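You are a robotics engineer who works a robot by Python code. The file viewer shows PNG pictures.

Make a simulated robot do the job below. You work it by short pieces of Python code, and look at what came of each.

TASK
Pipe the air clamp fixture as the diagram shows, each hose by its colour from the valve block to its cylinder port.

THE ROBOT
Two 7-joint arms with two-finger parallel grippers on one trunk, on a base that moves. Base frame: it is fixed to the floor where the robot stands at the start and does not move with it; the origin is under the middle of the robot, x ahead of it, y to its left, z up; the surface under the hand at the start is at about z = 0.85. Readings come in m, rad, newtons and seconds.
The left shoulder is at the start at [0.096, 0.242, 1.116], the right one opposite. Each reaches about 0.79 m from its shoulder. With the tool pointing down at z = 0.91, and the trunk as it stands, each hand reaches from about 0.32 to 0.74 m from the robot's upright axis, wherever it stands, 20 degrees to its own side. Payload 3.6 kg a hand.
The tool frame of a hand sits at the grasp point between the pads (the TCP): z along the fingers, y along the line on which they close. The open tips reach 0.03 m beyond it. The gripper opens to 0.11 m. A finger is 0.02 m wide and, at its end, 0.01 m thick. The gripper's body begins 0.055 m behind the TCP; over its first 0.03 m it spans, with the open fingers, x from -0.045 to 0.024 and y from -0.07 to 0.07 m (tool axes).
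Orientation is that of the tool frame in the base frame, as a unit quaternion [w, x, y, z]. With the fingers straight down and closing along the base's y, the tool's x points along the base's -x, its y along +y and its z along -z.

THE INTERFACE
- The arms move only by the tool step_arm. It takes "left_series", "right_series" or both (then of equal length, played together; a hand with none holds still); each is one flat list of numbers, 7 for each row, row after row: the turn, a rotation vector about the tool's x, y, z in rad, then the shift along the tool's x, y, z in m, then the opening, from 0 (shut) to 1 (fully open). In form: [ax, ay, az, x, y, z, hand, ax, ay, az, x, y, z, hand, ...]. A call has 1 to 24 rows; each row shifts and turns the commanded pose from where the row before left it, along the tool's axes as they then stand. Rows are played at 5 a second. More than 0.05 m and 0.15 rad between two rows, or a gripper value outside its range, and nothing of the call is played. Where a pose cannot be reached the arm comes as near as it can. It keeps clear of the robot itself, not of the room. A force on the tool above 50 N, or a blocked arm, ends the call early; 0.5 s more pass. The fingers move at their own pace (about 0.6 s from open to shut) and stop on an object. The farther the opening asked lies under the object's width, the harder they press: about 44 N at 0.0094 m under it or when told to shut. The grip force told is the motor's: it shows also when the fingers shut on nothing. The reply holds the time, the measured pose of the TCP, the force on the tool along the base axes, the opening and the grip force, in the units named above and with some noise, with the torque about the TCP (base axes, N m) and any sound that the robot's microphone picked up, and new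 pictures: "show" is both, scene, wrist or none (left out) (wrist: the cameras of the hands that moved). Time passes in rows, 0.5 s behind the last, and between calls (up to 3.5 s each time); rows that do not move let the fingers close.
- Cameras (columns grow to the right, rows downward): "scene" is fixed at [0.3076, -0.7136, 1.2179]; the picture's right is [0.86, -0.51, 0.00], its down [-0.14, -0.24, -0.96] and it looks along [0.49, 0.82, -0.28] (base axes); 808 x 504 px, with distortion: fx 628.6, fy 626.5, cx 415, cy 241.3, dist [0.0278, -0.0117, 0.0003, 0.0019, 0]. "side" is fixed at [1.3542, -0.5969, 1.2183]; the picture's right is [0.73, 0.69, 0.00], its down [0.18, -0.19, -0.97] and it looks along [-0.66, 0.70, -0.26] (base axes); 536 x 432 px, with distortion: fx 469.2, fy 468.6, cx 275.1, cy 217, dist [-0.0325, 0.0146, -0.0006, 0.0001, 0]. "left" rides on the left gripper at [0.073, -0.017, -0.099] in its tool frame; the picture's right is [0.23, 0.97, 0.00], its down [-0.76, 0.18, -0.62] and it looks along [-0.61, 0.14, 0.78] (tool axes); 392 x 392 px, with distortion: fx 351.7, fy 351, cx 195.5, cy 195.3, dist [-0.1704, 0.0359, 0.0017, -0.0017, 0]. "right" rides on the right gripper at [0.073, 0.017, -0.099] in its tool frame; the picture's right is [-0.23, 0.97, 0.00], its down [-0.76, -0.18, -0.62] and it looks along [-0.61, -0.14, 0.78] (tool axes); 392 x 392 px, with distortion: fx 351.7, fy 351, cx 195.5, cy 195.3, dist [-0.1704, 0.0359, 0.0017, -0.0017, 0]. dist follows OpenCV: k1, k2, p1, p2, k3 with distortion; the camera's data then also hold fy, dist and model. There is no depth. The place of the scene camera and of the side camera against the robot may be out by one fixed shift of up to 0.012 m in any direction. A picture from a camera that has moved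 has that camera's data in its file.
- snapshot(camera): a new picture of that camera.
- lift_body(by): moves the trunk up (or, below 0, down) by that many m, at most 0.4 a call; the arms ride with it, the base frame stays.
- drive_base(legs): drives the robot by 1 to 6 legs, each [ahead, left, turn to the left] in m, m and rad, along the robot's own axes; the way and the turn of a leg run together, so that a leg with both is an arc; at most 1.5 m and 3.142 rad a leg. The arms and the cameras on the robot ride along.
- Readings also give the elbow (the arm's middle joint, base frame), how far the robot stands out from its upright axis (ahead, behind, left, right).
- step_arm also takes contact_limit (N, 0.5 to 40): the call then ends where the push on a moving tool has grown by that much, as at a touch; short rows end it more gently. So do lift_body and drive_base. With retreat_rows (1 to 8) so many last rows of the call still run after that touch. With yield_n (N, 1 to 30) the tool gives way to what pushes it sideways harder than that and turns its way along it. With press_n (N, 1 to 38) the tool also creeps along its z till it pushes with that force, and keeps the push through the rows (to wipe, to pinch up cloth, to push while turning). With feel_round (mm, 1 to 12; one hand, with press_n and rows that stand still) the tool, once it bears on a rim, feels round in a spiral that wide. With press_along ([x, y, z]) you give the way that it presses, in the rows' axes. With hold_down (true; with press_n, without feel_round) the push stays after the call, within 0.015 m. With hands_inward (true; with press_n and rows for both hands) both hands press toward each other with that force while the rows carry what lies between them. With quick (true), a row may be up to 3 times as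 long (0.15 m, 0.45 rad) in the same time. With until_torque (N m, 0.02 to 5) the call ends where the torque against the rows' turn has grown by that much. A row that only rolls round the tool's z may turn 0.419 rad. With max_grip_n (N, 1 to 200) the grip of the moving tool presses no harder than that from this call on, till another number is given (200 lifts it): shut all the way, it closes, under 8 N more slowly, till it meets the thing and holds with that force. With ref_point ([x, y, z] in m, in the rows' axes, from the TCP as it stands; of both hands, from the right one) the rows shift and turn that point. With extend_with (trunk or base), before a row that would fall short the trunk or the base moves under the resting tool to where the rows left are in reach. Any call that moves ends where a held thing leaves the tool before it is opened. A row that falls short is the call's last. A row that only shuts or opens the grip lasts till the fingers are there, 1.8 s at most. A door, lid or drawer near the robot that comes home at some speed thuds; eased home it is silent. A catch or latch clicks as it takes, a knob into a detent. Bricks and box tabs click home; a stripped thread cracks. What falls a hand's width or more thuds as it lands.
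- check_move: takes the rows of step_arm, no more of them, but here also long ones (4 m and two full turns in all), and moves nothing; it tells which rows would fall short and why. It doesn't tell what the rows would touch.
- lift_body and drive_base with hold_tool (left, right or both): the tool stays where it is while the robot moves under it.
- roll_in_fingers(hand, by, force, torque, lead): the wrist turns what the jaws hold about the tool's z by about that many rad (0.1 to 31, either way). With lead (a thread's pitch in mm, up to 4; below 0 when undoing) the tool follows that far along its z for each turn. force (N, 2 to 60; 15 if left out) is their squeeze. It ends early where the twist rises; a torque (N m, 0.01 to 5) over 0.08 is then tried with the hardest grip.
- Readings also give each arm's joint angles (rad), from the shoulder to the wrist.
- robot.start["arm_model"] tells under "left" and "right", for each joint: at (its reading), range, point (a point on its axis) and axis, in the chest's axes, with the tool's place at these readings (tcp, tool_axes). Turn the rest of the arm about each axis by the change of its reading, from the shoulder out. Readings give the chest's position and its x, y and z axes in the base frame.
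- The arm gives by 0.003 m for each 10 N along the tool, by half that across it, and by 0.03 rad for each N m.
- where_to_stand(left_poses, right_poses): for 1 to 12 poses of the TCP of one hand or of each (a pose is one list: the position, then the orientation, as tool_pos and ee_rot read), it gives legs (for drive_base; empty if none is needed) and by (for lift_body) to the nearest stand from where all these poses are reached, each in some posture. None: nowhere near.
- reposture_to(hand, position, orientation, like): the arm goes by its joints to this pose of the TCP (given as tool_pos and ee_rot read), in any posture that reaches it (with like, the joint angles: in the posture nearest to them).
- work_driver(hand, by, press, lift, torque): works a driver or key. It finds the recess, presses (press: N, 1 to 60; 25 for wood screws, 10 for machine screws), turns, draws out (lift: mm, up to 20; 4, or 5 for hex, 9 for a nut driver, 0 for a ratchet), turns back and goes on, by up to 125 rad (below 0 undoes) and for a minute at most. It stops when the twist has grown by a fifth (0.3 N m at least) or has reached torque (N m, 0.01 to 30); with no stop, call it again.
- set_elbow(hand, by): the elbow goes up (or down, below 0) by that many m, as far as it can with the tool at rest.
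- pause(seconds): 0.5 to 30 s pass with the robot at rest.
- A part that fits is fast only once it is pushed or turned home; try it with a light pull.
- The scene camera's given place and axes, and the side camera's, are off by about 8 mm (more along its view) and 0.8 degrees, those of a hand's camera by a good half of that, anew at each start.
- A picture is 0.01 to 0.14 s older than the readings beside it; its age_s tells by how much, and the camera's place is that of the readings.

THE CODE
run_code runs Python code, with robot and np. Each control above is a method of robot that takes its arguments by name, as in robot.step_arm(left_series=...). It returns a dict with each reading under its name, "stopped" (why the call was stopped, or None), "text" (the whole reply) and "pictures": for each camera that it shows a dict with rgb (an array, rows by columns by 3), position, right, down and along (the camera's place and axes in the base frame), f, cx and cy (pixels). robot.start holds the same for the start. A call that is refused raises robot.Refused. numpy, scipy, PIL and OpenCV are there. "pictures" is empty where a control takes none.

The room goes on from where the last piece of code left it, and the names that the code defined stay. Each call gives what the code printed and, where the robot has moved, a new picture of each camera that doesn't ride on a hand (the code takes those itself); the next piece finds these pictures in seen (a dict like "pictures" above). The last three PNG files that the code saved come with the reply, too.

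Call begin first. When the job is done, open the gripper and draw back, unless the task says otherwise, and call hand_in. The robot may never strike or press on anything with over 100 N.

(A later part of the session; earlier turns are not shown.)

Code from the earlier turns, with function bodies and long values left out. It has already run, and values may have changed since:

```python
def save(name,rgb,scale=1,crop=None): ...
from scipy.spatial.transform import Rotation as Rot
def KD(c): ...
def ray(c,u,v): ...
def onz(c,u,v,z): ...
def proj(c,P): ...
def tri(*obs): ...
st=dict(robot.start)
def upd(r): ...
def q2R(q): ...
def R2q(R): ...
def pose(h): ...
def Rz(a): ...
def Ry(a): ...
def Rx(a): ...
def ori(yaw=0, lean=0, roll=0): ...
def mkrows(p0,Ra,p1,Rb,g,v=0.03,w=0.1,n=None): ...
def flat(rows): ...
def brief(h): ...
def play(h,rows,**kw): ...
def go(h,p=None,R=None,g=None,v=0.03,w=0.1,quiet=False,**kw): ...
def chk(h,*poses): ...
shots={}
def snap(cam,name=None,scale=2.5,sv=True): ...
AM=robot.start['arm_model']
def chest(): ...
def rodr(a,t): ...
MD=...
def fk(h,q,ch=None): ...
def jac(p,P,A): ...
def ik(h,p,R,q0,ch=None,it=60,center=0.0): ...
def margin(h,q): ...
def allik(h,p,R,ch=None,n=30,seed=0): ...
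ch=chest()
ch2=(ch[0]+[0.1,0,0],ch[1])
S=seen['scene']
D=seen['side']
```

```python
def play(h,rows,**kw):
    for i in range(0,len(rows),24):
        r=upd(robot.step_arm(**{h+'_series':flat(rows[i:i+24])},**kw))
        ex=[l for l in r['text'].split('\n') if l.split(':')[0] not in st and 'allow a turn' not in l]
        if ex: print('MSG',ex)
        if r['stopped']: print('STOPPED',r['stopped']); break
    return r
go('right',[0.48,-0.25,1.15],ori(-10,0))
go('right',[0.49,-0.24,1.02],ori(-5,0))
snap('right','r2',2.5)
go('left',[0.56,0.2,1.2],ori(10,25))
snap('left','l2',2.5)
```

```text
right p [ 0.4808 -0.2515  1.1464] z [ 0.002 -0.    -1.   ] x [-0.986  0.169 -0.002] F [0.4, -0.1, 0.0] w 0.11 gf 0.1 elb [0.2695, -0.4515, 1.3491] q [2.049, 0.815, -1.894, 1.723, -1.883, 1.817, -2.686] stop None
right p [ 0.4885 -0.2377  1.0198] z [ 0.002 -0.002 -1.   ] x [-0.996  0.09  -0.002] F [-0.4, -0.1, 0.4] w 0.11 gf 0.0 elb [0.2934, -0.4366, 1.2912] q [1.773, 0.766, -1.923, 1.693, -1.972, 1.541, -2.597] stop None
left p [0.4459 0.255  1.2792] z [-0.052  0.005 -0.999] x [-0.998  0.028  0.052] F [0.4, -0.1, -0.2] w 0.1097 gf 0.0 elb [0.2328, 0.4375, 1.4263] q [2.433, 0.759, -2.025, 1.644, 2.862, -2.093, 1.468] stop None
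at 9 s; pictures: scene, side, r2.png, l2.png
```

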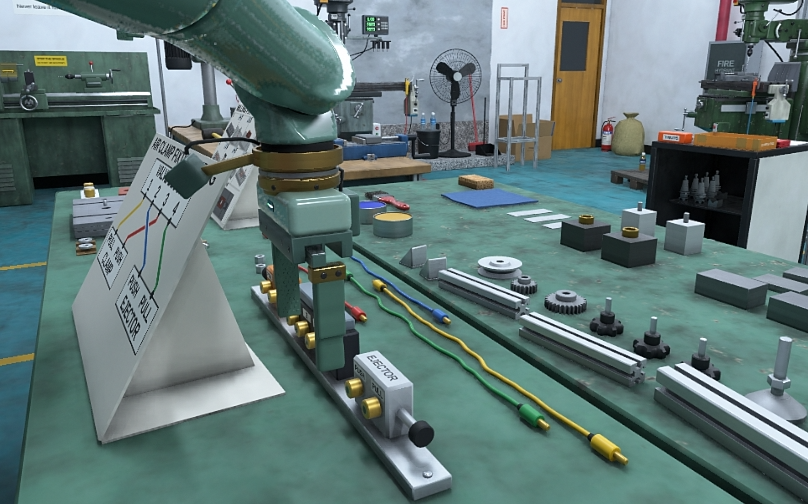

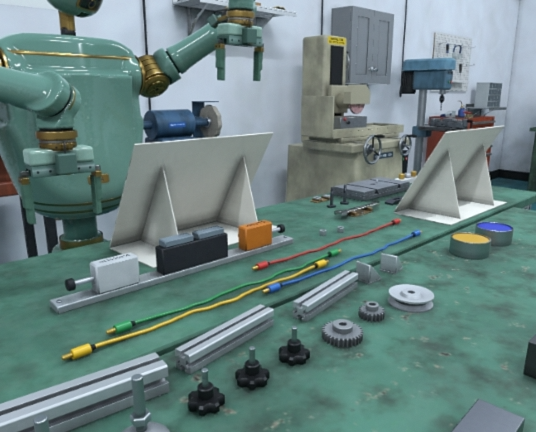

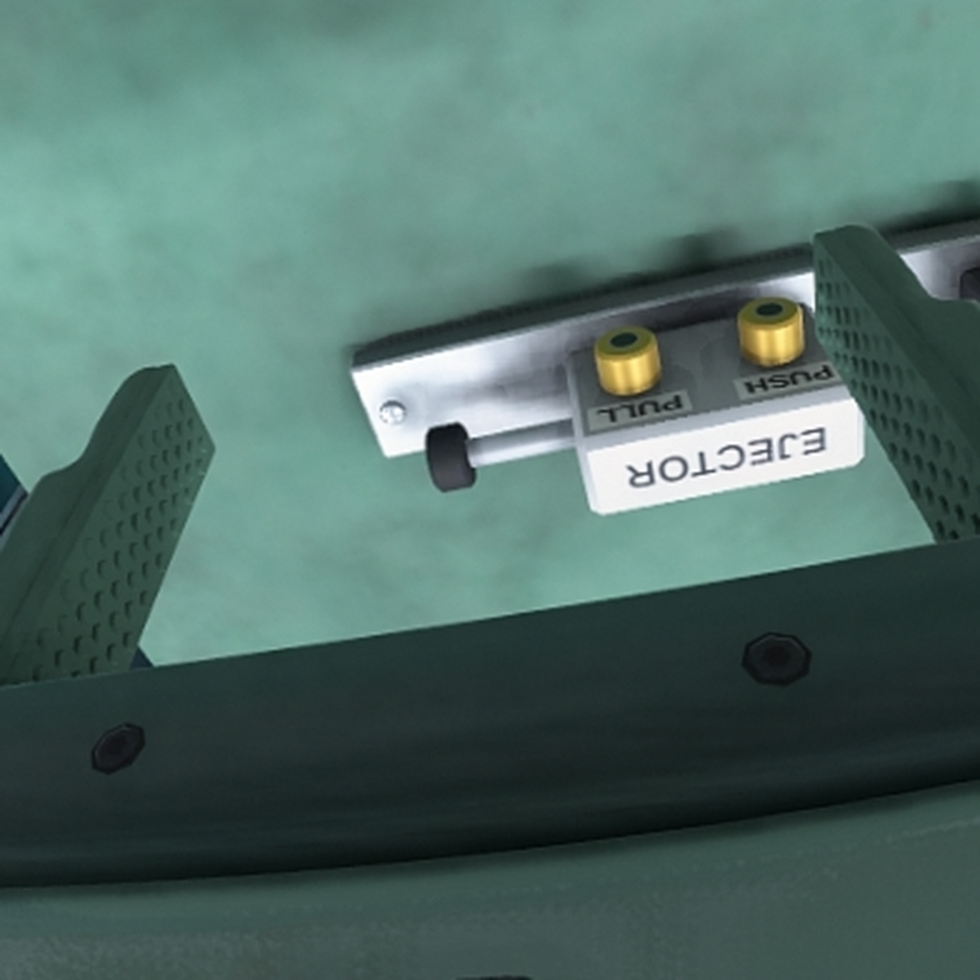

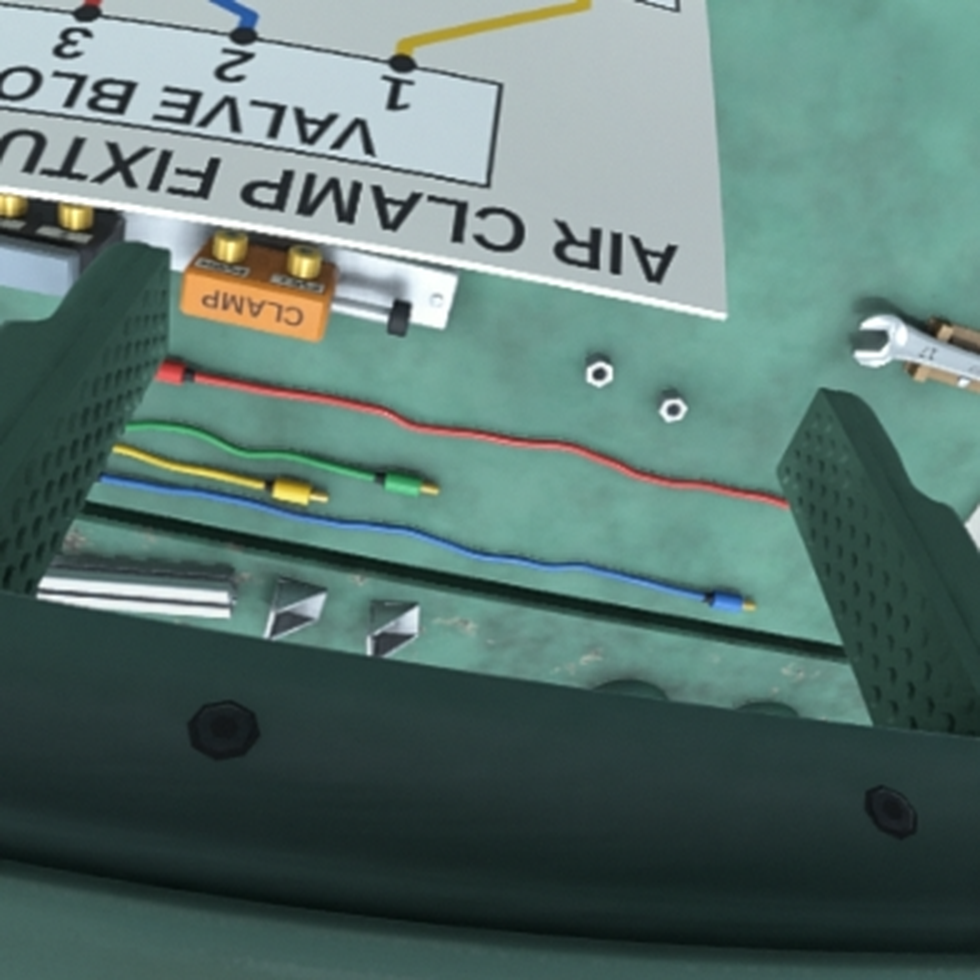

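```python
def onplane(c,u,v,p,n):
    o,d=ray(c,u,v); return o+d*((np.array(p)-o)@n)/(d@n)
S=seen['scene']; p,R=pose('right')
for n,(u,v),yo in [('cam tip',(164,177),.017),('cam top',(187,157),.017),('cam low',(185,200),.017),('cable',(190,145),.017),('flange L',(252,158),0),('flange R',(343,155),0),('wrist L',(228,85),0),('wrist R',(355,85),0),('wrist top',(335,30),0),('body L',(258,205),0.0),('tip',(330,370),-.06)]:
    X=onplane(S,u,v,p+R[:,1]*yo,R[:,1]); print(n,R.T@(X-p))
save('s.png',S['rgb'],3,(130,0,450,420))
r1,r2=shots['r1'],shots['r2']
print('pull',tri((r2,625/2.5-.3,340/2.5-.3),(S,366,409),(R if False else robot.start['pictures']['right'],139,135)))
print('push',tri((r2,769/2.5-.3,310/2.5-.3),(S,349,388),(robot.start['pictures']['right'],175,129)))
print('screw',tri((r2,392/2.5-.3,412/2.5-.3),(S,427,474),(r1,268/2.5,261/2.5)))
```

```text
cam tip [ 0.1031  0.017  -0.1134]
cam top [ 0.0853  0.017  -0.1275]
cam low [ 0.09    0.017  -0.0944]
cable [ 0.0822  0.017  -0.1365]
flange L [ 0.0399 -0.     -0.126 ]
flange R [-0.034   0.     -0.1236]
wrist L [ 0.0533  0.     -0.1809]
wrist R [-0.0462 -0.     -0.1793]
wrist top [-0.031  -0.     -0.2209]
body L [ 0.038   0.     -0.0886]
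tip [ 0.0037 -0.06    0.0353]
pull (array([ 0.5497, -0.2166,  0.8879]), array([0.0006, 0.0007, 0.0012]))
push (array([ 0.5516, -0.1732,  0.8893]), array([0.0005, 0.0004, 0.0009]))
screw (array([ 0.5679, -0.3019,  0.8606]), array([0.0008, 0.0011, 0.0015]))
at 9 s; pictures: s.png
```

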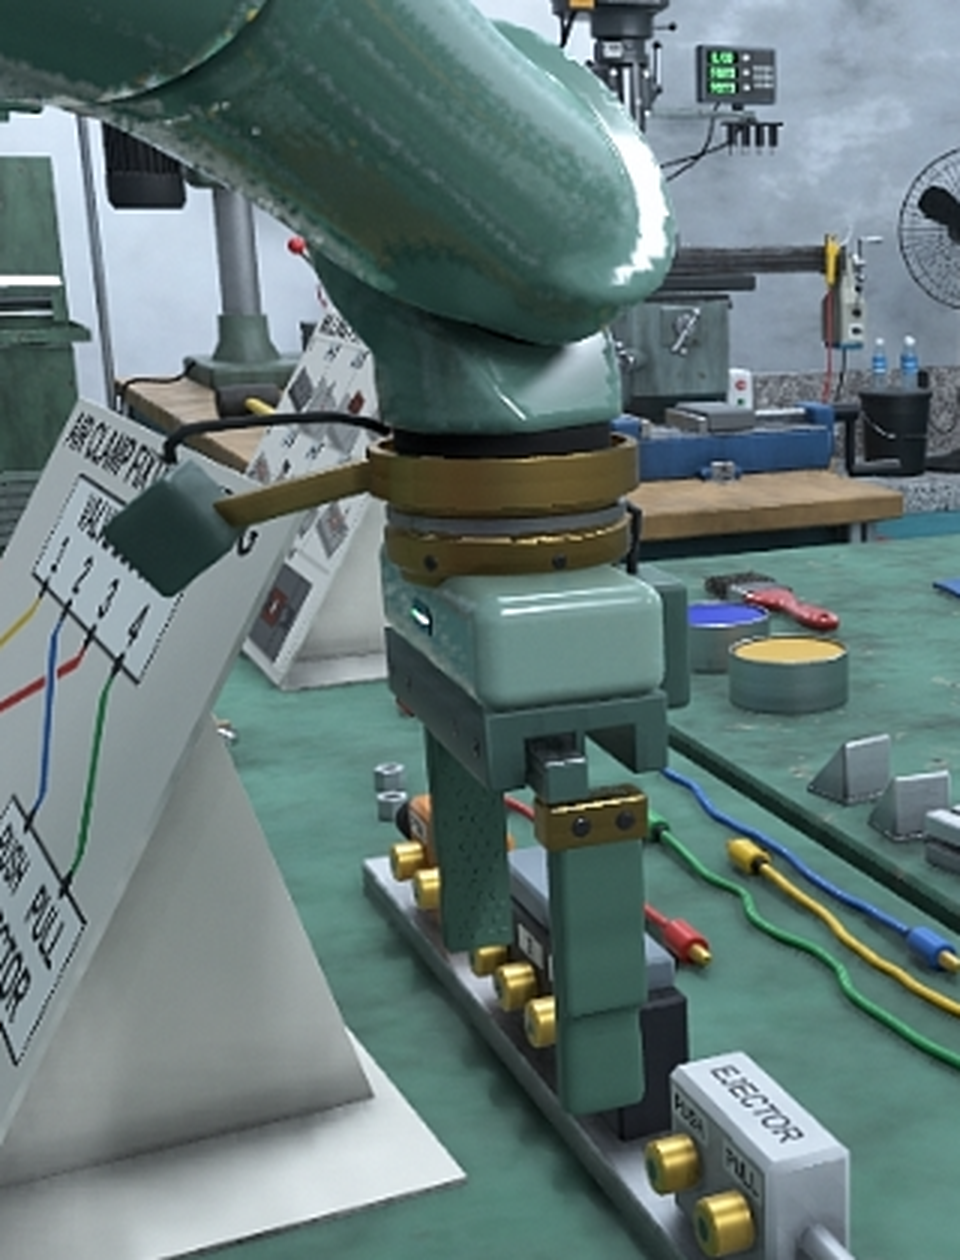

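```python
go('right',[0.42,-0.35,1.1],ori(-10,0))
go('right',[0.25,-0.5,1.05],ori(-20,0))
chk('right',([0.22,-0.5,1.02],ori(-10,15,50)))
go('right',[0.22,-0.5,1.02],ori(-10,15,50))
snap('right','under',2)
```

```text
right p [ 0.4218 -0.3521  1.0994] z [-0.002  0.004 -1.   ] x [-0.985  0.171  0.002] F [0.0, 0.5, -0.4] w 0.11 gf 0.1 elb [0.1869, -0.522, 1.3113] q [2.053, 1.183, -1.977, 1.943, -2.002, 1.789, -2.805] stop None
right p [ 0.2478 -0.4993  1.0517] z [ 0.001 -0.006 -1.   ] x [-0.94   0.341 -0.003] F [-0.2, 0.6, 0.9] w 0.11 gf 0.1 elb [-0.0296, -0.5387, 1.3075] q [1.269, 1.955, -1.391, 2.201, -2.044, 1.604, -3.011] stop None
right hand would fall short: row 1, 2, 3 (row 1: joint 7 at its end (1 is at the shoulder); short by 0.009 m and 0.209 rad; another posture of the arm reaches the last pose; with extend_with the robot looks for a place from which the rows are in reach)
right p [ 0.2447 -0.5002  1.0484] z [ 0.     0.093 -0.996] x [-0.941  0.338  0.032] F [-0.2, 0.0, -0.4] w 0.11 gf 0.1 elb [0.0021, -0.5247, 1.3962] q [0.567, 2.087, -0.986, 2.145, -1.578, 1.131, -3.009] stop None
at 14 s; pictures: scene, side, under.png
```

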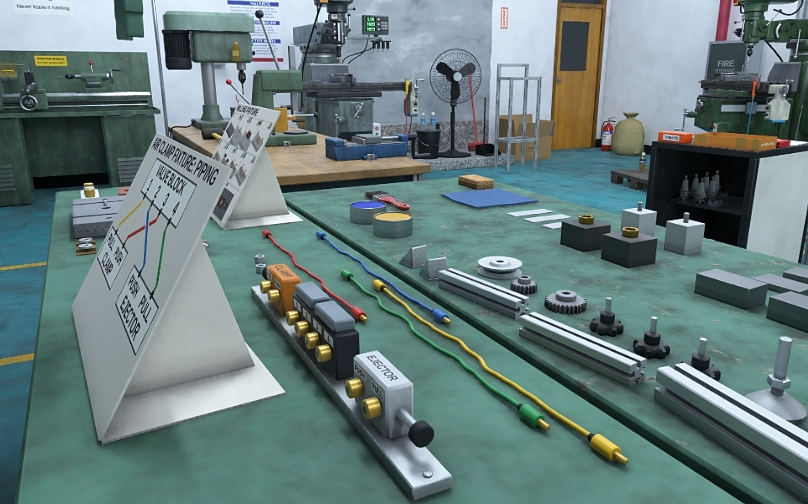

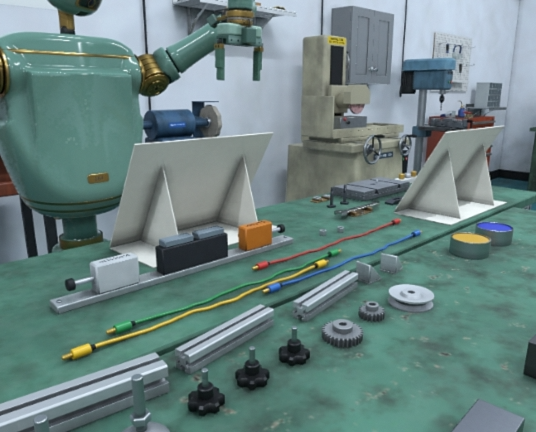

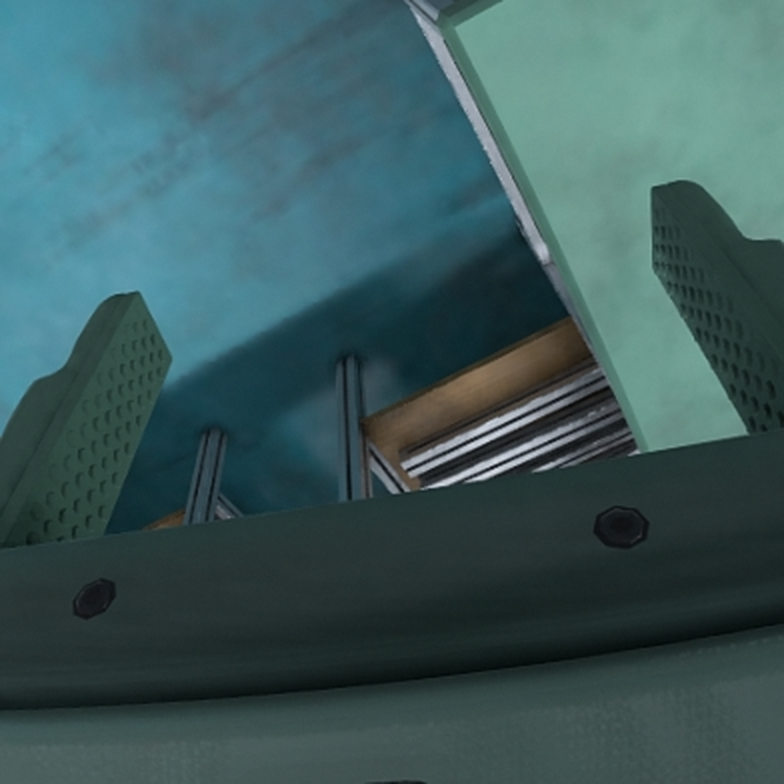

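```python
go('right',[0.25,-0.46,1.05],ori(-90,0))
chk('right',([0.18,-0.40,1.0],ori(-90,60)))
go('right',[0.18,-0.40,1.0],ori(-90,60))
snap('right','under',2.5)
```

```text
right p [ 0.2524 -0.4596  1.0495] z [ 0.    -0.006 -1.   ] x [ 0.     1.    -0.006] F [-0.4, 1.0, 0.1] w 0.11 gf 0.0 elb [0.0149, -0.5295, 1.3923] q [0.52, 2.051, -0.866, 2.307, -1.805, 1.192, -1.487] stop None
every row is in reach
right p [ 0.1777 -0.3999  1.0012] z [ 0.003  0.864 -0.503] x [0.002 0.503 0.864] F [-0.4, -0.3, 0.2] w 0.11 gf 0.0 elb [-0.0, -0.5449, 1.3224] q [0.836, 1.904, -1.653, 1.943, -0.756, 1.333, -2.752] stop None
at 20 s; pictures: scene, side, under.png
```

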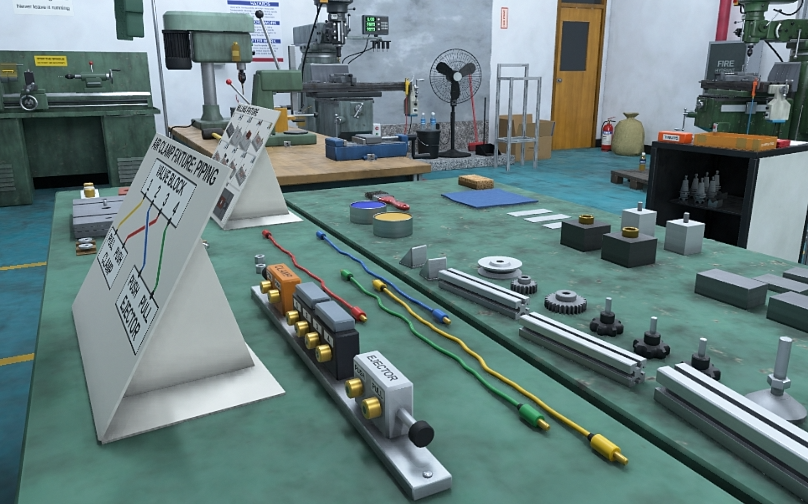

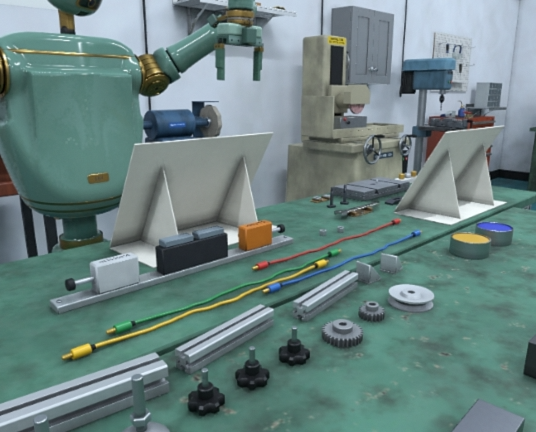

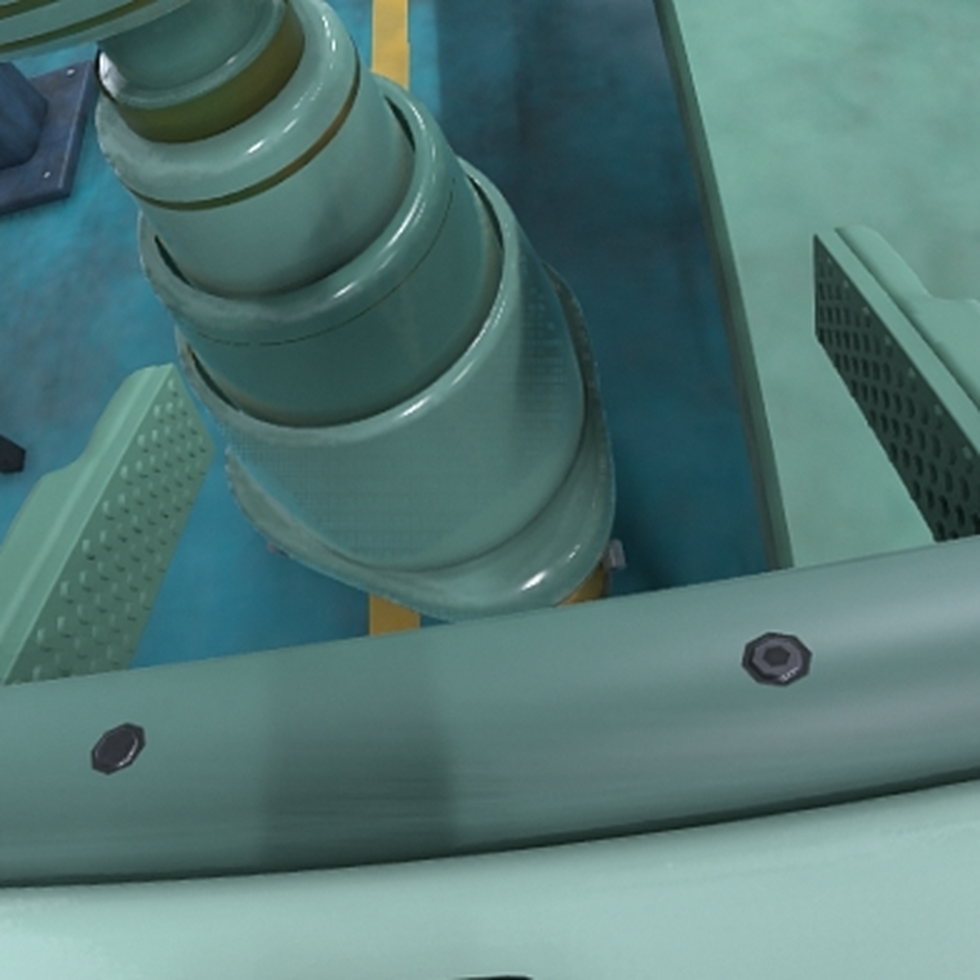

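```python
c=shots['under']
for u,v in [(300,10),(335,15),(358,60),(410,92),(440,135),(470,160),(515,215),(560,280),(600,380),(615,480),(620,555)]:
    print(u,v,onplane(c,u/2.5,v/2.5,[0,0,0],np.array([0,1.,0])))
for u,v in [(675,0),(792,565)]: print('edge',onz(c,u/2.5,v/2.5,.85))
for u,v in [(655,0),(765,565),(720,300)]: print('floor',onz(c,u/2.5,v/2.5,0))
go('right',[0.10,-0.42,0.95],ori(-110,55))
snap('right','under2',2.5)
```

```text
300 10 [0.0707 0.     0.7903]
335 15 [0.0887 0.     0.7802]
358 60 [0.0906 0.     0.7433]
410 92 [0.1141 0.     0.7072]
440 135 [0.1231 0.     0.6627]
470 160 [ 0.1375 -0.      0.6314]
515 215 [0.158  0.     0.5593]
560 280 [0.181  0.     0.4578]
600 380 [0.1996 0.     0.2549]
615 480 [ 0.1956  0.     -0.0524]
620 555 [ 0.1802  0.     -0.4292]
edge [ 0.2604 -0.1381  0.85  ]
edge [ 0.243  -0.3853  0.85  ]
floor [0.4373 0.8773 0.    ]
floor [ 0.3648 -0.172   0.    ]
floor [0.3941 0.2251 0.    ]
right p [ 0.1003 -0.4201  0.9498] z [ 0.277  0.772 -0.572] x [0.194 0.539 0.82 ] F [-0.5, -0.3, -0.3] w 0.11 gf 0.0 elb [-0.0456, -0.5328, 1.3272] q [0.962, 2.021, -2.131, 1.943, -0.442, 1.052, -2.979] stop None
at 21 s; pictures: scene, side, under2.png
```

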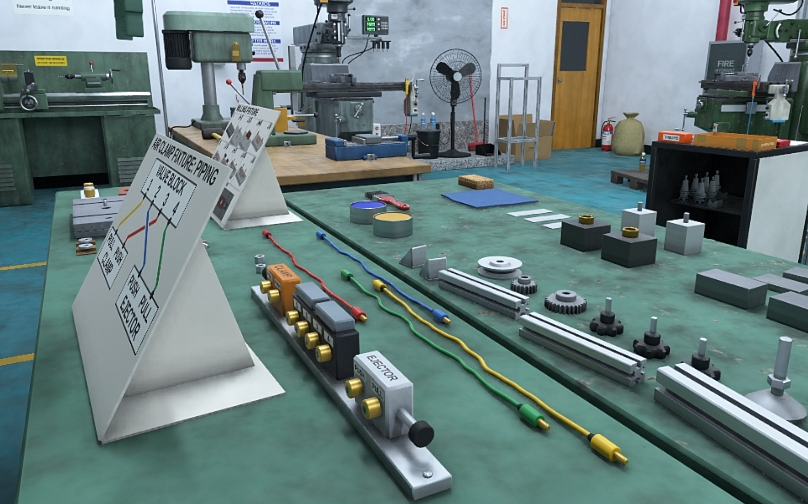

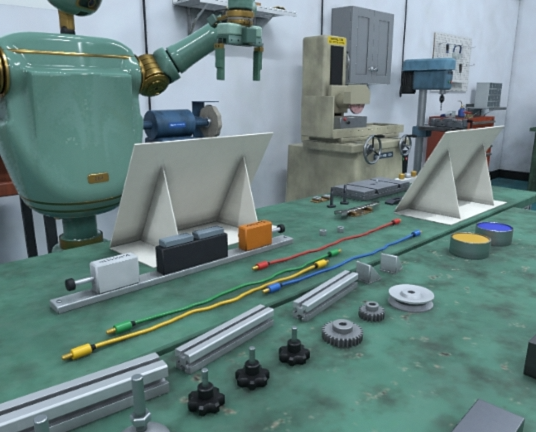

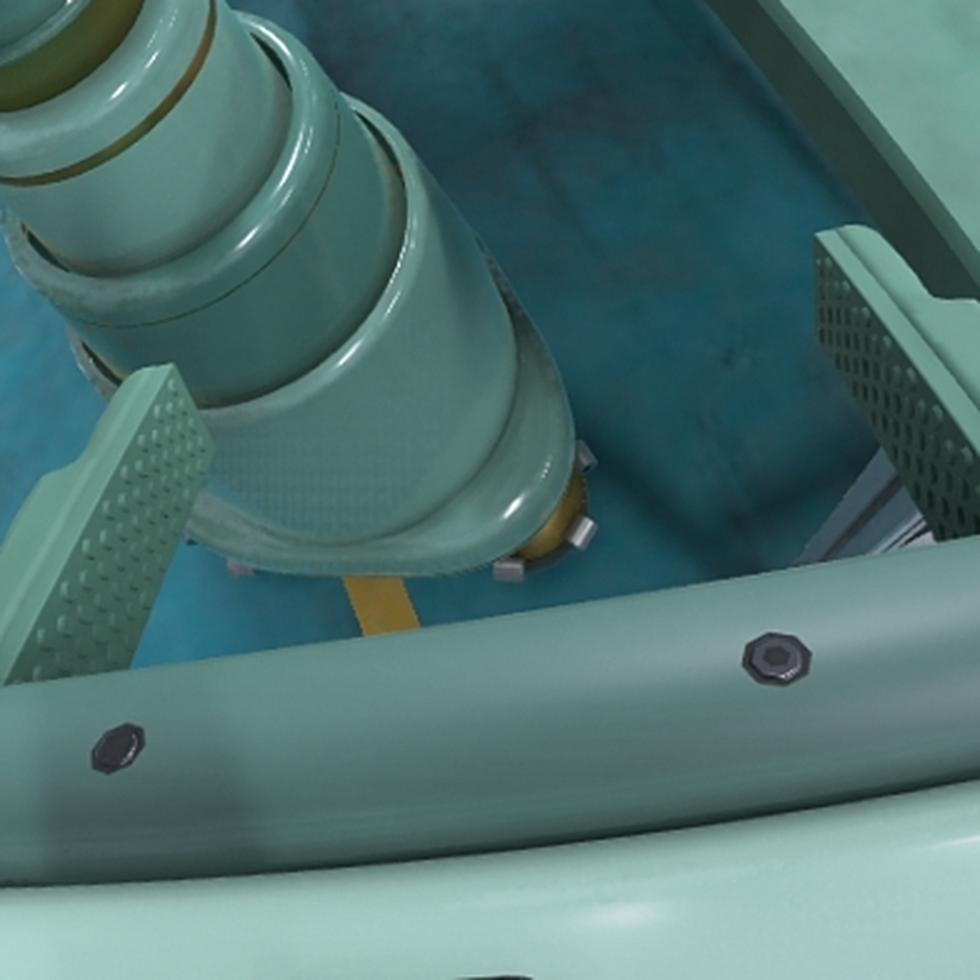

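```python
D=seen['side']
for u,v in [(98,178),(85,212),(120,200),(135,60),(80,240)]: print(onplane(D,u,v,[0,0,0],np.array([0,1.,0])), onplane(D,u,v,[0.1,0,0],np.array([1.,0,0])))
go('right',[0.2,-0.44,1.05],ori(-90,30))
go('right',[0.4,-0.35,1.1],ori(-45,10))
r=upd(robot.drive_base(legs=[[0.12,0,0]])); print(r['text'])
```

```text
[0.1179 0.     0.9908] [0.1    0.0087 0.9875]
[0.0123 0.     0.8749] [ 0.1    -0.039   0.8974]
[0.2314 0.     0.9457] [0.1    0.0698 0.9138]
[0.3548 0.     1.2922] [0.1    0.1522 1.311 ]
[-0.0451  0.      0.7744] [ 0.1    -0.0619  0.8205]
right p [ 0.202  -0.4419  1.0498] z [-0.     0.495 -0.869] x [-0.001  0.869  0.495] F [-0.5, 0.7, -0.3] w 0.11 gf 0.1 elb [-0.0096, -0.5143, 1.4094] q [0.553, 2.168, -1.175, 2.159, -0.979, 1.056, -2.278] stop None
right p [ 0.3962 -0.3471  1.0985] z [-0.122  0.128 -0.984] x [-0.698  0.694  0.176] F [-1.1, -0.7, 0.0] w 0.11 gf 0.0 elb [0.1804, -0.4903, 1.4033] q [-0.548, 2.176, 0.386, 1.923, -1.391, 1.367, -2.253] stop None
clock: 28.2
left_tool_pos: [0.563, 0.2534, 1.2795]
left_ee_rot: [-0.025, 0.015, 1.0, 0.003]
left_contact_force: [0.3, -0.8, -0.1]
left_torque: [-0.02, -0.01, 0.02]
left_gripper_width: 0.1097
left_gripper_force: 0.0
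left_joint angles: [2.421, 0.761, -2.009, 1.646, 2.859, -2.1, 1.478]
left_elbow: [0.3542, 0.4379, 1.4308]
right_tool_pos: [0.5134, -0.3476, 1.0997]
right_ee_rot: [-0.081, 0.379, 0.921, 0.036]
right_contact_force: [-0.7, 0.6, -0.7]
right_torque: [0.01, 0.02, 0.0]
right_gripper_width: 0.11
right_gripper_force: 0.0
right_joint angles: [-0.552, 2.178, 0.387, 1.923, -1.391, 1.367, -2.257]
right_elbow: [0.3007, -0.4928, 1.4018]
trunk travel left (down, up): [-0.383, 0.38]
robot x, y, heading: [0.1186, 0.0004, 0.001]
stands out: [0.506, 0.301, 0.514, 0.57]
chest position: [0.1494, -0.0007, 1.2698]
chest axes: [[0.9966, 0.0, -0.0829], [0.0, 1.0, 0.0], [0.0829, 0.0, 0.9966]]
at 28 s; pictures: scene, side
```

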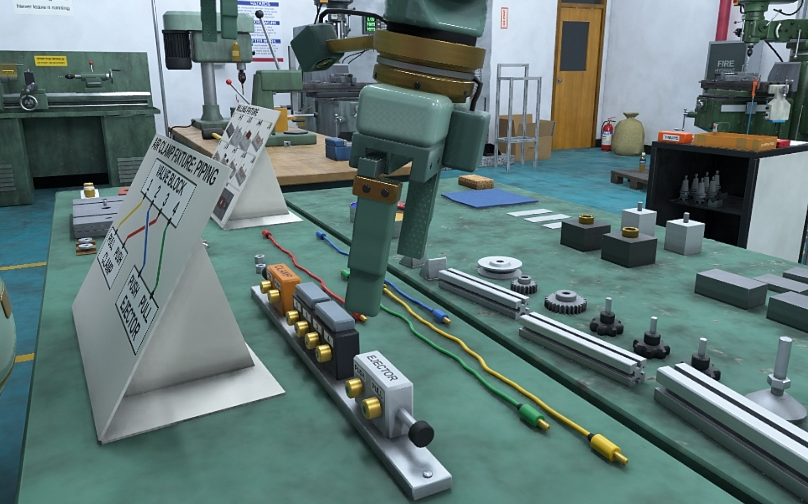

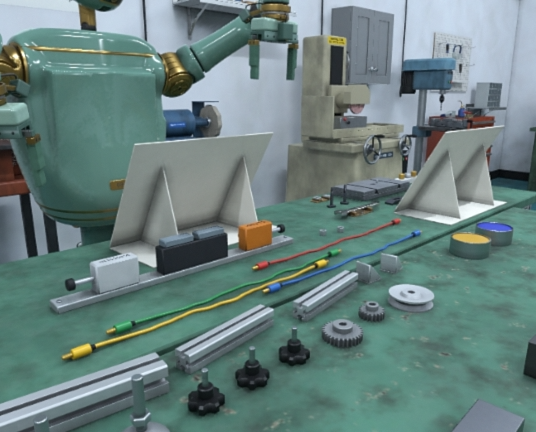

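```python
def repost(h,p,R,seed):
    q,e,P=ik(h,np.array(p,float),R,seed,it=120,center=0.15)
    print('plan',q.round(2),round(e,4),'elbow',P[3].round(3),'margin',round(margin(h,q),2))
    r=upd(robot.reposture_to(hand=h,position=[float(x) for x in p],orientation=R2q(R),like=[float(x) for x in q])); brief(h); return r
for h,p,R,s in [('right',[0.55,-0.3,1.12],ori(-15,10),[1.6,0.5,-2,1.5,-1.6,1.5,-2.5]),('left',[0.6,0.25,1.2],ori(10,20),[1.6,0.5,-1.8,1.5,2.3,-1.7,1.4])]:
    q,e,P=ik(h,np.array(p,float),R,s,it=120,center=0.15); print(q.round(2),e,P[3])
repost('right',[0.55,-0.3,1.12],ori(-15,10),[1.6,0.5,-2,1.5,-1.6,1.5,-2.5])
```

```text
[ 2.01  0.99 -1.92  1.8  -1.86  1.92 -2.74] 6.328845900609609e-05 [ 0.3551 -0.4875  1.3269]
[ 2.07  0.65 -1.89  1.33  2.86 -2.31  1.68] 0.04962936586407847 [0.415  0.4082 1.3661]
plan [ 2.01  0.99 -1.92  1.8  -1.86  1.92 -2.74] 0.0001 elbow [ 0.355 -0.488  1.327] margin 0.27
right p [ 0.5501 -0.2988  1.1208] z [-0.17   0.05  -0.984] x [-0.952  0.25   0.177] F [-0.2, -0.2, 0.2] w 0.11 gf 0.1 elb [0.355, -0.4904, 1.3207] q [1.95, 0.993, -1.855, 1.791, -1.899, 1.943, -2.751] stop None
at 33 s; pictures: scene, side
```

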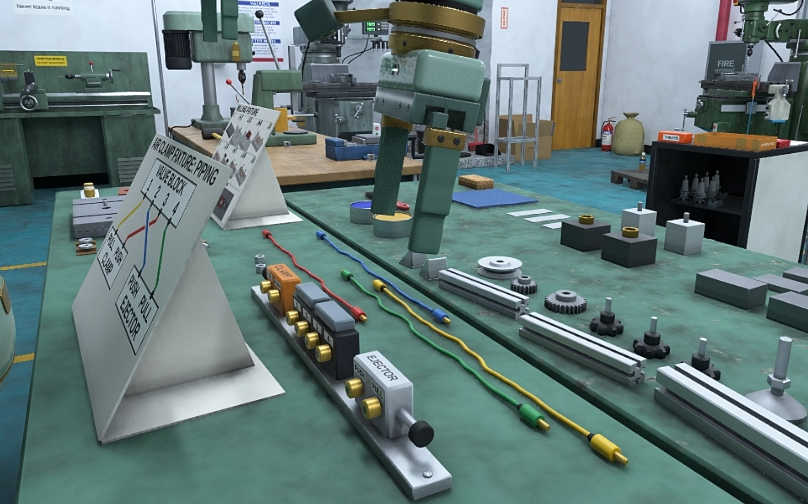

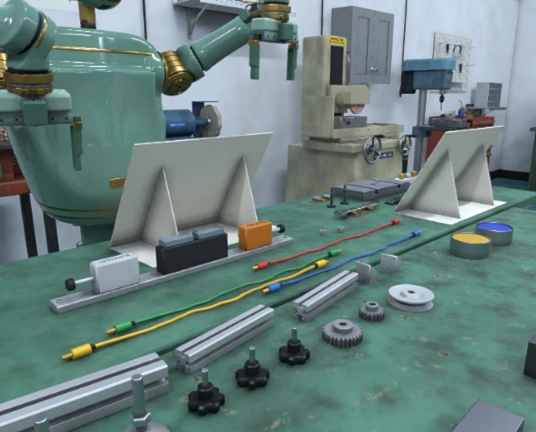

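```python
# board as point cloud
def mkboard(xb=0.322,xt=0.468,zt=1.114,y0=-0.085,y1=0.352):
    pts=[]
    for y in np.arange(y0,y1+.004,0.008):
        for t in np.linspace(0,1,38): pts.append([xb+(xt-xb)*t,y,0.85+(zt-0.85)*t])
    for y in (0.0,0.27):
        for t in np.linspace(0,1,30): pts.append([0.502+(0.44-0.502)*t,y,0.853+(1.06-0.853)*t])
    return np.array(pts)
from scipy.spatial import cKDTree
BT=cKDTree(mkboard())
def toolpts(h,w):
    s=1 if h=='right' else -1; o=[]
    for x in(-0.024,0.024):
        for y in np.linspace(-.07,.07,8):
            for z in(-0.055,-0.08,-0.105): o.append([x,y,z,0])
    for y in(-1,1):
        for z in np.linspace(-.05,.025,6): o.append([0,y*(w/2+.006),z,0.012])
    for y in(-0.012,0.017,0.045): 
        for x,z in((0.1,-0.113),(0.085,-0.128),(0.088,-0.094),(0.082,-.137)): o.append([x,s*y,z,0.0])
    o+= [[0,0,-0.125,0.04],[0,0,-0.15,0.045],[0,0,-0.19,0.06]]
    return np.array(o)
def clear(h,q=None,ch=None,w=0.03):
    q=st[h+'_joint angles'] if q is None else q
    p,R,P,A=fk(h,q,ch); T=toolpts(h,w)
    d1=(BT.query(p+T[:,:3]@R.T)[0]-T[:,3]).min()
    t=np.linspace(0,1,12)[:,None]
    d2=BT.query(P[3]+(P[5]-P[3])*t)[0].min()-0.055
    d3=BT.query(P[1]+(P[3]-P[1])*t)[0].min()-0.055
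    return np.array([d1,d2,d3]).round(3)
def sim(h,*poses,q=None,ch=None,w=0.03,verbose=True):
    q=np.array(st[h+'_joint angles']) if q is None else np.array(q)
    p0,Ra,_,_=fk(h,q,ch); ok=True
    for p,R in poses:
        p=np.array(p,float); rv=Rot.from_matrix(Ra.T@R).as_rotvec(); n=max(1,int(max(np.linalg.norm(p-p0)/.02,np.linalg.norm(rv)/.1))+1)
        cm=np.ones(3);em=0;mm=9
        for i in range(1,n+1):
            q,e,P=ik(h,p0+(p-p0)*i/n,Ra@Rot.from_rotvec(rv*i/n).as_matrix(),q,ch,it=20)
            cm=np.minimum(cm,clear(h,q,ch,w));em=max(em,e);mm=min(mm,margin(h,q))
        if verbose: print('  sim',p,'err %.4f'%em,'margin %.2f'%mm,'clear',cm,'q',q.round(2),'elb',P[3].round(3))
        ok&= em<0.002 and cm.min()>0.012
        p0,Ra=p,R
    return ok,q
V=[([0.50,-0.21,0.97],ori(-8,0)),([0.54,-0.19,0.99],ori(-8,20)),([0.56,-0.04,1.0],ori(-8,20)),([0.55,-0.2,1.02],ori(-20,10)),([0.53,-0.2,1.0],ori(-90,20)),([0.53,-0.18,0.99],ori(-90,70)),([0.6,-0.25,1.02],ori(-90,20)),([0.715,-0.27,0.96],ori(-90,20))]
print(sim('right',*V,w=0.11)[0])
chk('right',*V[:6])
```

```text
sim [ 0.5  -0.21  0.97] err 0.0000 margin 0.31 clear [0.063 0.082 0.302] q [ 1.59  0.87 -1.89  2.09 -2.24  1.51 -2.18] elb [ 0.389 -0.462  1.25 ]
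  sim [ 0.54 -0.19  0.99] err 0.0000 margin 0.39 clear [0.056 0.09  0.276] q [ 1.62  0.67 -1.86  1.64 -1.83  1.72 -2.61] elb [ 0.429 -0.412  1.256]
  sim [ 0.56 -0.04  1.  ] err 0.0000 margin 0.42 clear [0.035 0.09  0.186] q [ 1.59  0.24 -1.78  1.35 -1.79  1.75 -2.48] elb [ 0.476 -0.288  1.246]
  sim [ 0.55 -0.2   1.02] err 0.0000 margin 0.56 clear [0.032 0.094 0.203] q [ 1.68  0.76 -1.81  1.8  -1.93  1.65 -2.29] elb [ 0.412 -0.437  1.272]
  sim [ 0.53 -0.2   1.  ] err 0.0000 margin 0.52 clear [0.06  0.14  0.295] q [ 1.4   1.   -1.58  1.99 -1.96  1.34 -1.  ] elb [ 0.353 -0.489  1.225]
  sim [ 0.53 -0.18  0.99] err 0.0000 margin 0.54 clear [0.085 0.157 0.313] q [ 0.85  1.06 -1.22  1.71 -0.91  1.02 -1.95] elb [ 0.297 -0.5    1.153]
  sim [ 0.6  -0.25  1.02] err 0.0000 margin 0.78 clear [0.095 0.223 0.309] q [ 1.49  0.96 -1.59  1.68 -1.81  1.44 -1.33] elb [ 0.367 -0.481  1.24 ]
  sim [ 0.715 -0.27   0.96 ] err 0.0001 margin 0.81 clear [0.181 0.231 0.247] q [ 1.42  0.57 -1.6   0.84 -1.69  1.48 -1.82] elb [ 0.438 -0.385  1.209]
True
every row is in reach
at 33 s; pictures: scene, side
```

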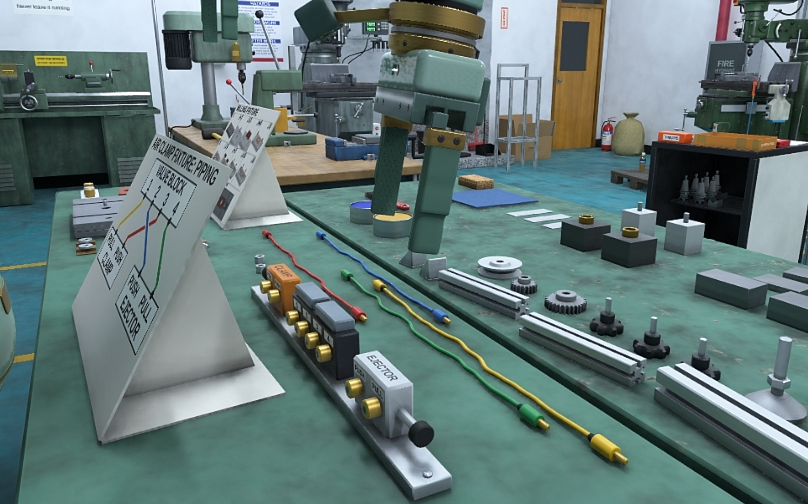

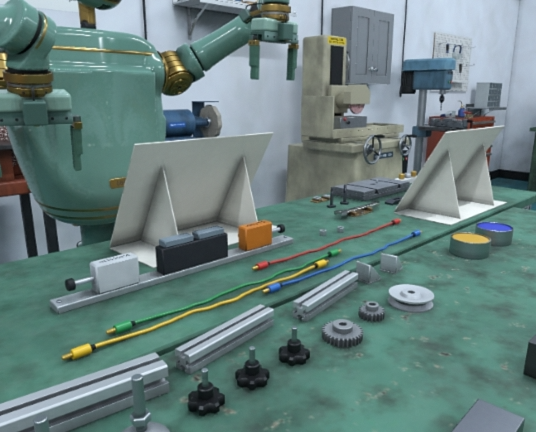

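```python
def settle(t=0.5): return upd(robot.pause(seconds=t))
def snap(cam,name=None,scale=2.5,sv=True):
    r=robot.snapshot(camera=cam); c=r['pictures'][cam]
    if cam in('left','right'): c['tp'],c['tR']=pose(cam)
    c['cam']=cam
    if name:
        shots[name]=c
        if sv: save(name+'.png',c['rgb'],scale)
    return c
for i in range(3):
    go('right',*V[i],v=0.02); settle(); snap('right','v%d'%i); print(clear('right',w=.11))
```

```text
right p [ 0.4995 -0.2107  0.9694] z [ 0.002 -0.004 -1.   ] x [-0.99   0.142 -0.002] F [0.4, 0.0, -1.0] w 0.11 gf 0.1 elb [0.3885, -0.4642, 1.2487] q [1.587, 0.871, -1.887, 2.093, -2.243, 1.525, -2.182] stop None
[0.063 0.082 0.302]
right p [ 0.5406 -0.1902  0.9897] z [-0.334  0.049 -0.941] x [-0.932  0.133  0.338] F [-0.2, -0.5, -0.3] w 0.11 gf 0.0 elb [0.4314, -0.4126, 1.2538] q [1.611, 0.67, -1.847, 1.648, -1.838, 1.719, -2.606] stop None
[0.06  0.131 0.276]
right p [ 0.5604 -0.037   0.9986] z [-0.346  0.044 -0.937] x [-0.928  0.13   0.349] F [1.4, -1.0, 0.0] w 0.11 gf 0.0 elb [0.4754, -0.2842, 1.2447] q [1.581, 0.23, -1.784, 1.337, -1.789, 1.754, -2.487] stop None
[0.041 0.089 0.183]
at 40 s; pictures: scene, side, v0.png, v1.png, v2.png
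```

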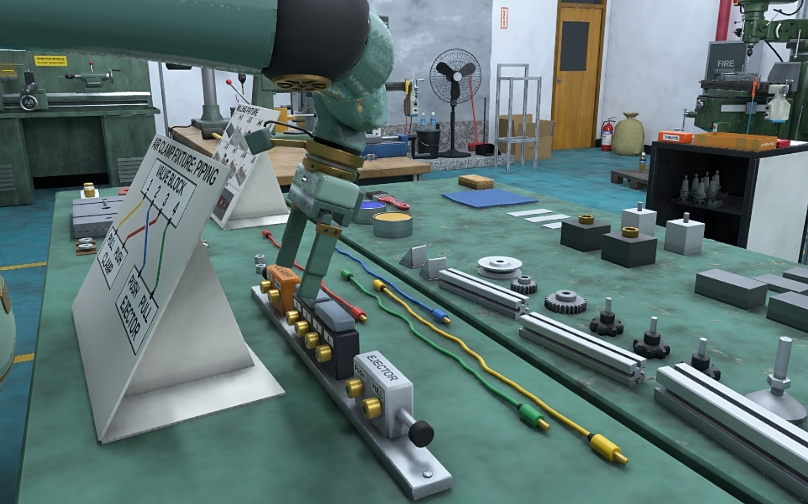

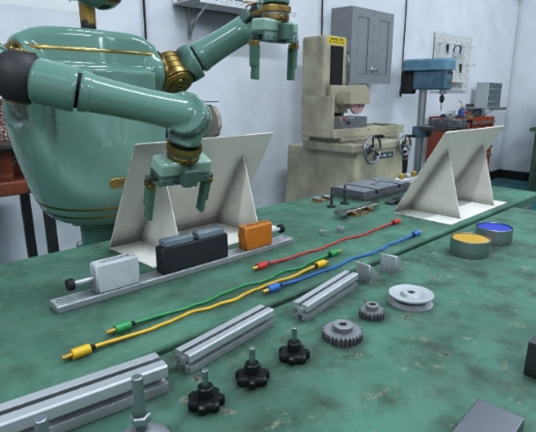

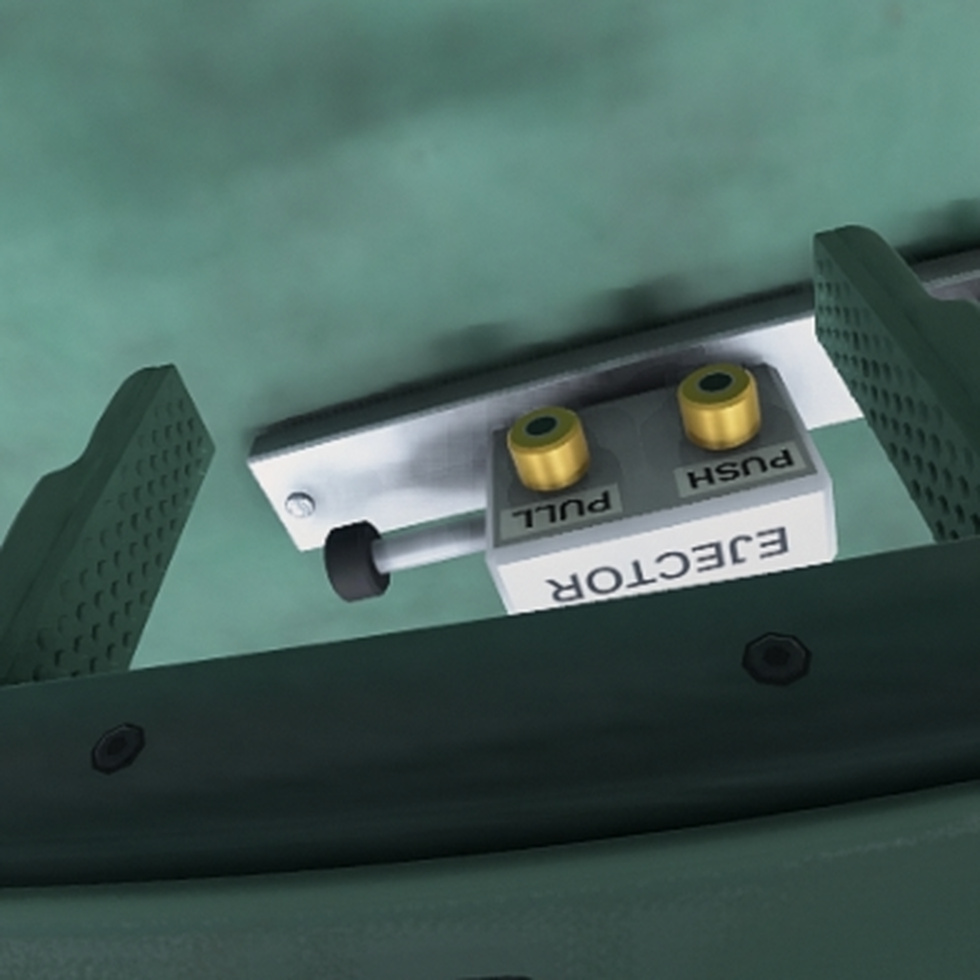

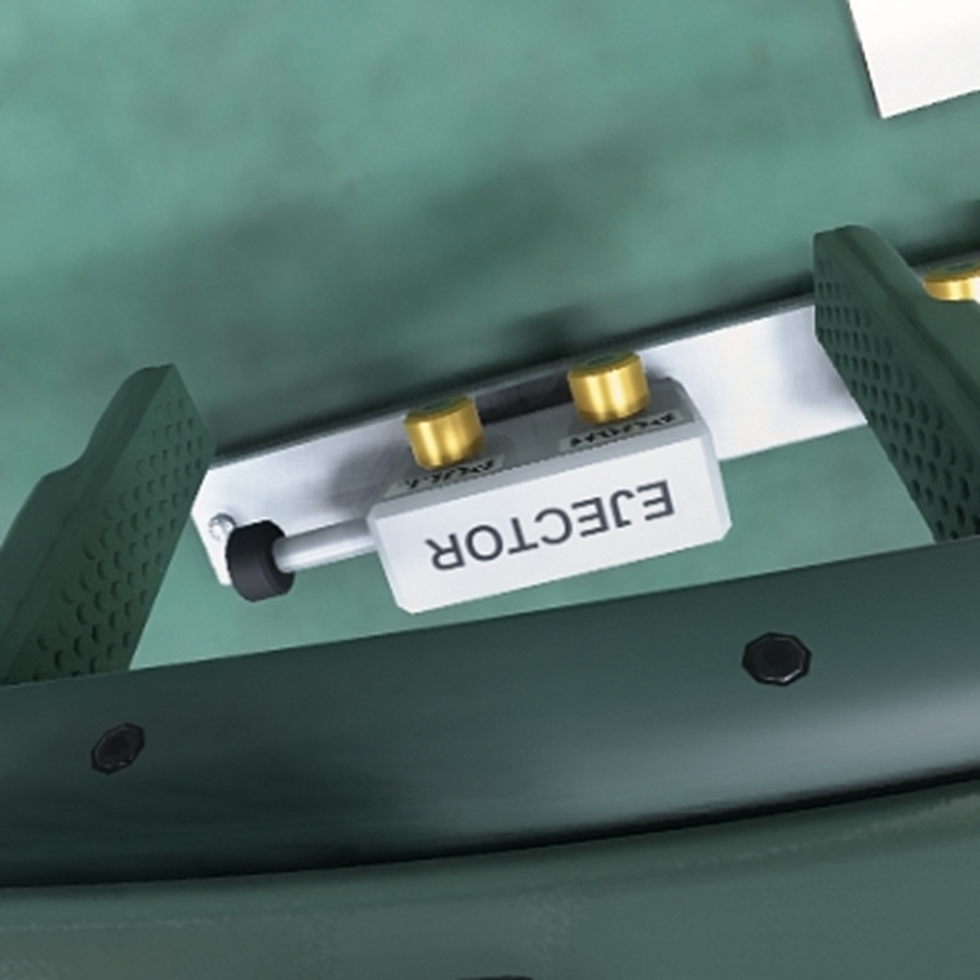

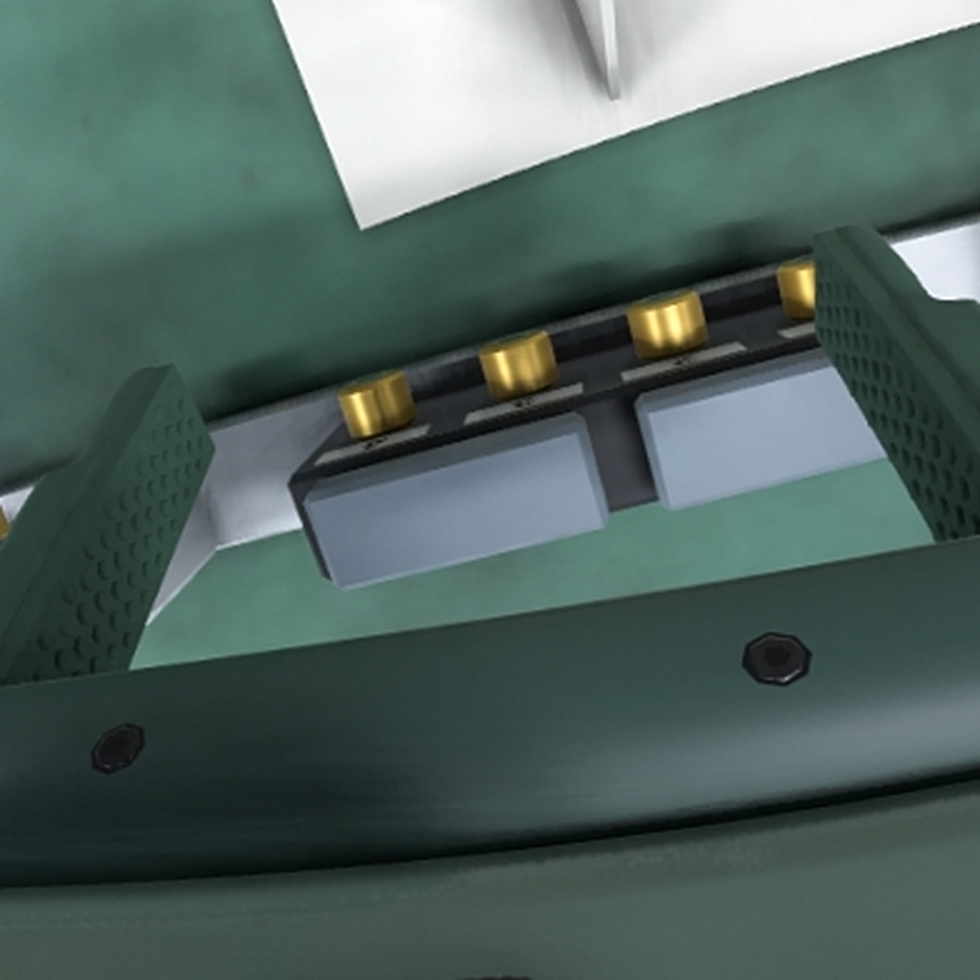

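```python
go('right',[0.56,-0.2,1.02],ori(-10,15),v=0.02)
go('right',[0.52,-0.2,1.0],ori(-90,20),v=0.02); settle(); snap('right','v3')
go('right',[0.52,-0.19,0.97],ori(-90,70),v=0.02); settle(); snap('right','v4')
go('right',[0.58,-0.25,1.0],ori(-90,20),v=0.02); settle(); snap('right','v5')
```

```text
right p [ 0.5619 -0.2033  1.021 ] z [-0.255  0.048 -0.966] x [-0.952  0.163  0.259] F [0.1, 0.0, -0.5] w 0.11 gf 0.1 elb [0.4247, -0.4229, 1.2797] q [1.698, 0.703, -1.854, 1.662, -1.847, 1.719, -2.592] stop None
right p [ 0.5182 -0.2     0.9982] z [ 0.004  0.337 -0.941] x [0.004 0.941 0.337] F [-0.5, 1.3, 0.4] w 0.11 gf 0.1 elb [0.3476, -0.4931, 1.2293] q [1.405, 1.028, -1.595, 2.049, -1.981, 1.33, -0.955] stop None
right p [ 0.5218 -0.1889  0.9711] z [ 0.001  0.94  -0.341] x [-0.004  0.341  0.94 ] F [-0.5, 0.5, -0.7] w 0.11 gf 0.0 elb [0.2881, -0.5009, 1.1501] q [0.803, 1.066, -1.222, 1.684, -0.892, 1.033, -2.032] stop None
right p [ 0.5784 -0.2505  0.9982] z [-0.001  0.347 -0.938] x [0.003 0.938 0.347] F [0.0, -0.3, 0.2] w 0.11 gf 0.0 elb [0.3547, -0.4918, 1.2285] q [1.408, 1.011, -1.553, 1.759, -1.855, 1.391, -1.281] stop None
at 52 s; pictures: scene, side, v3.png, v4.png, v5.png
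```

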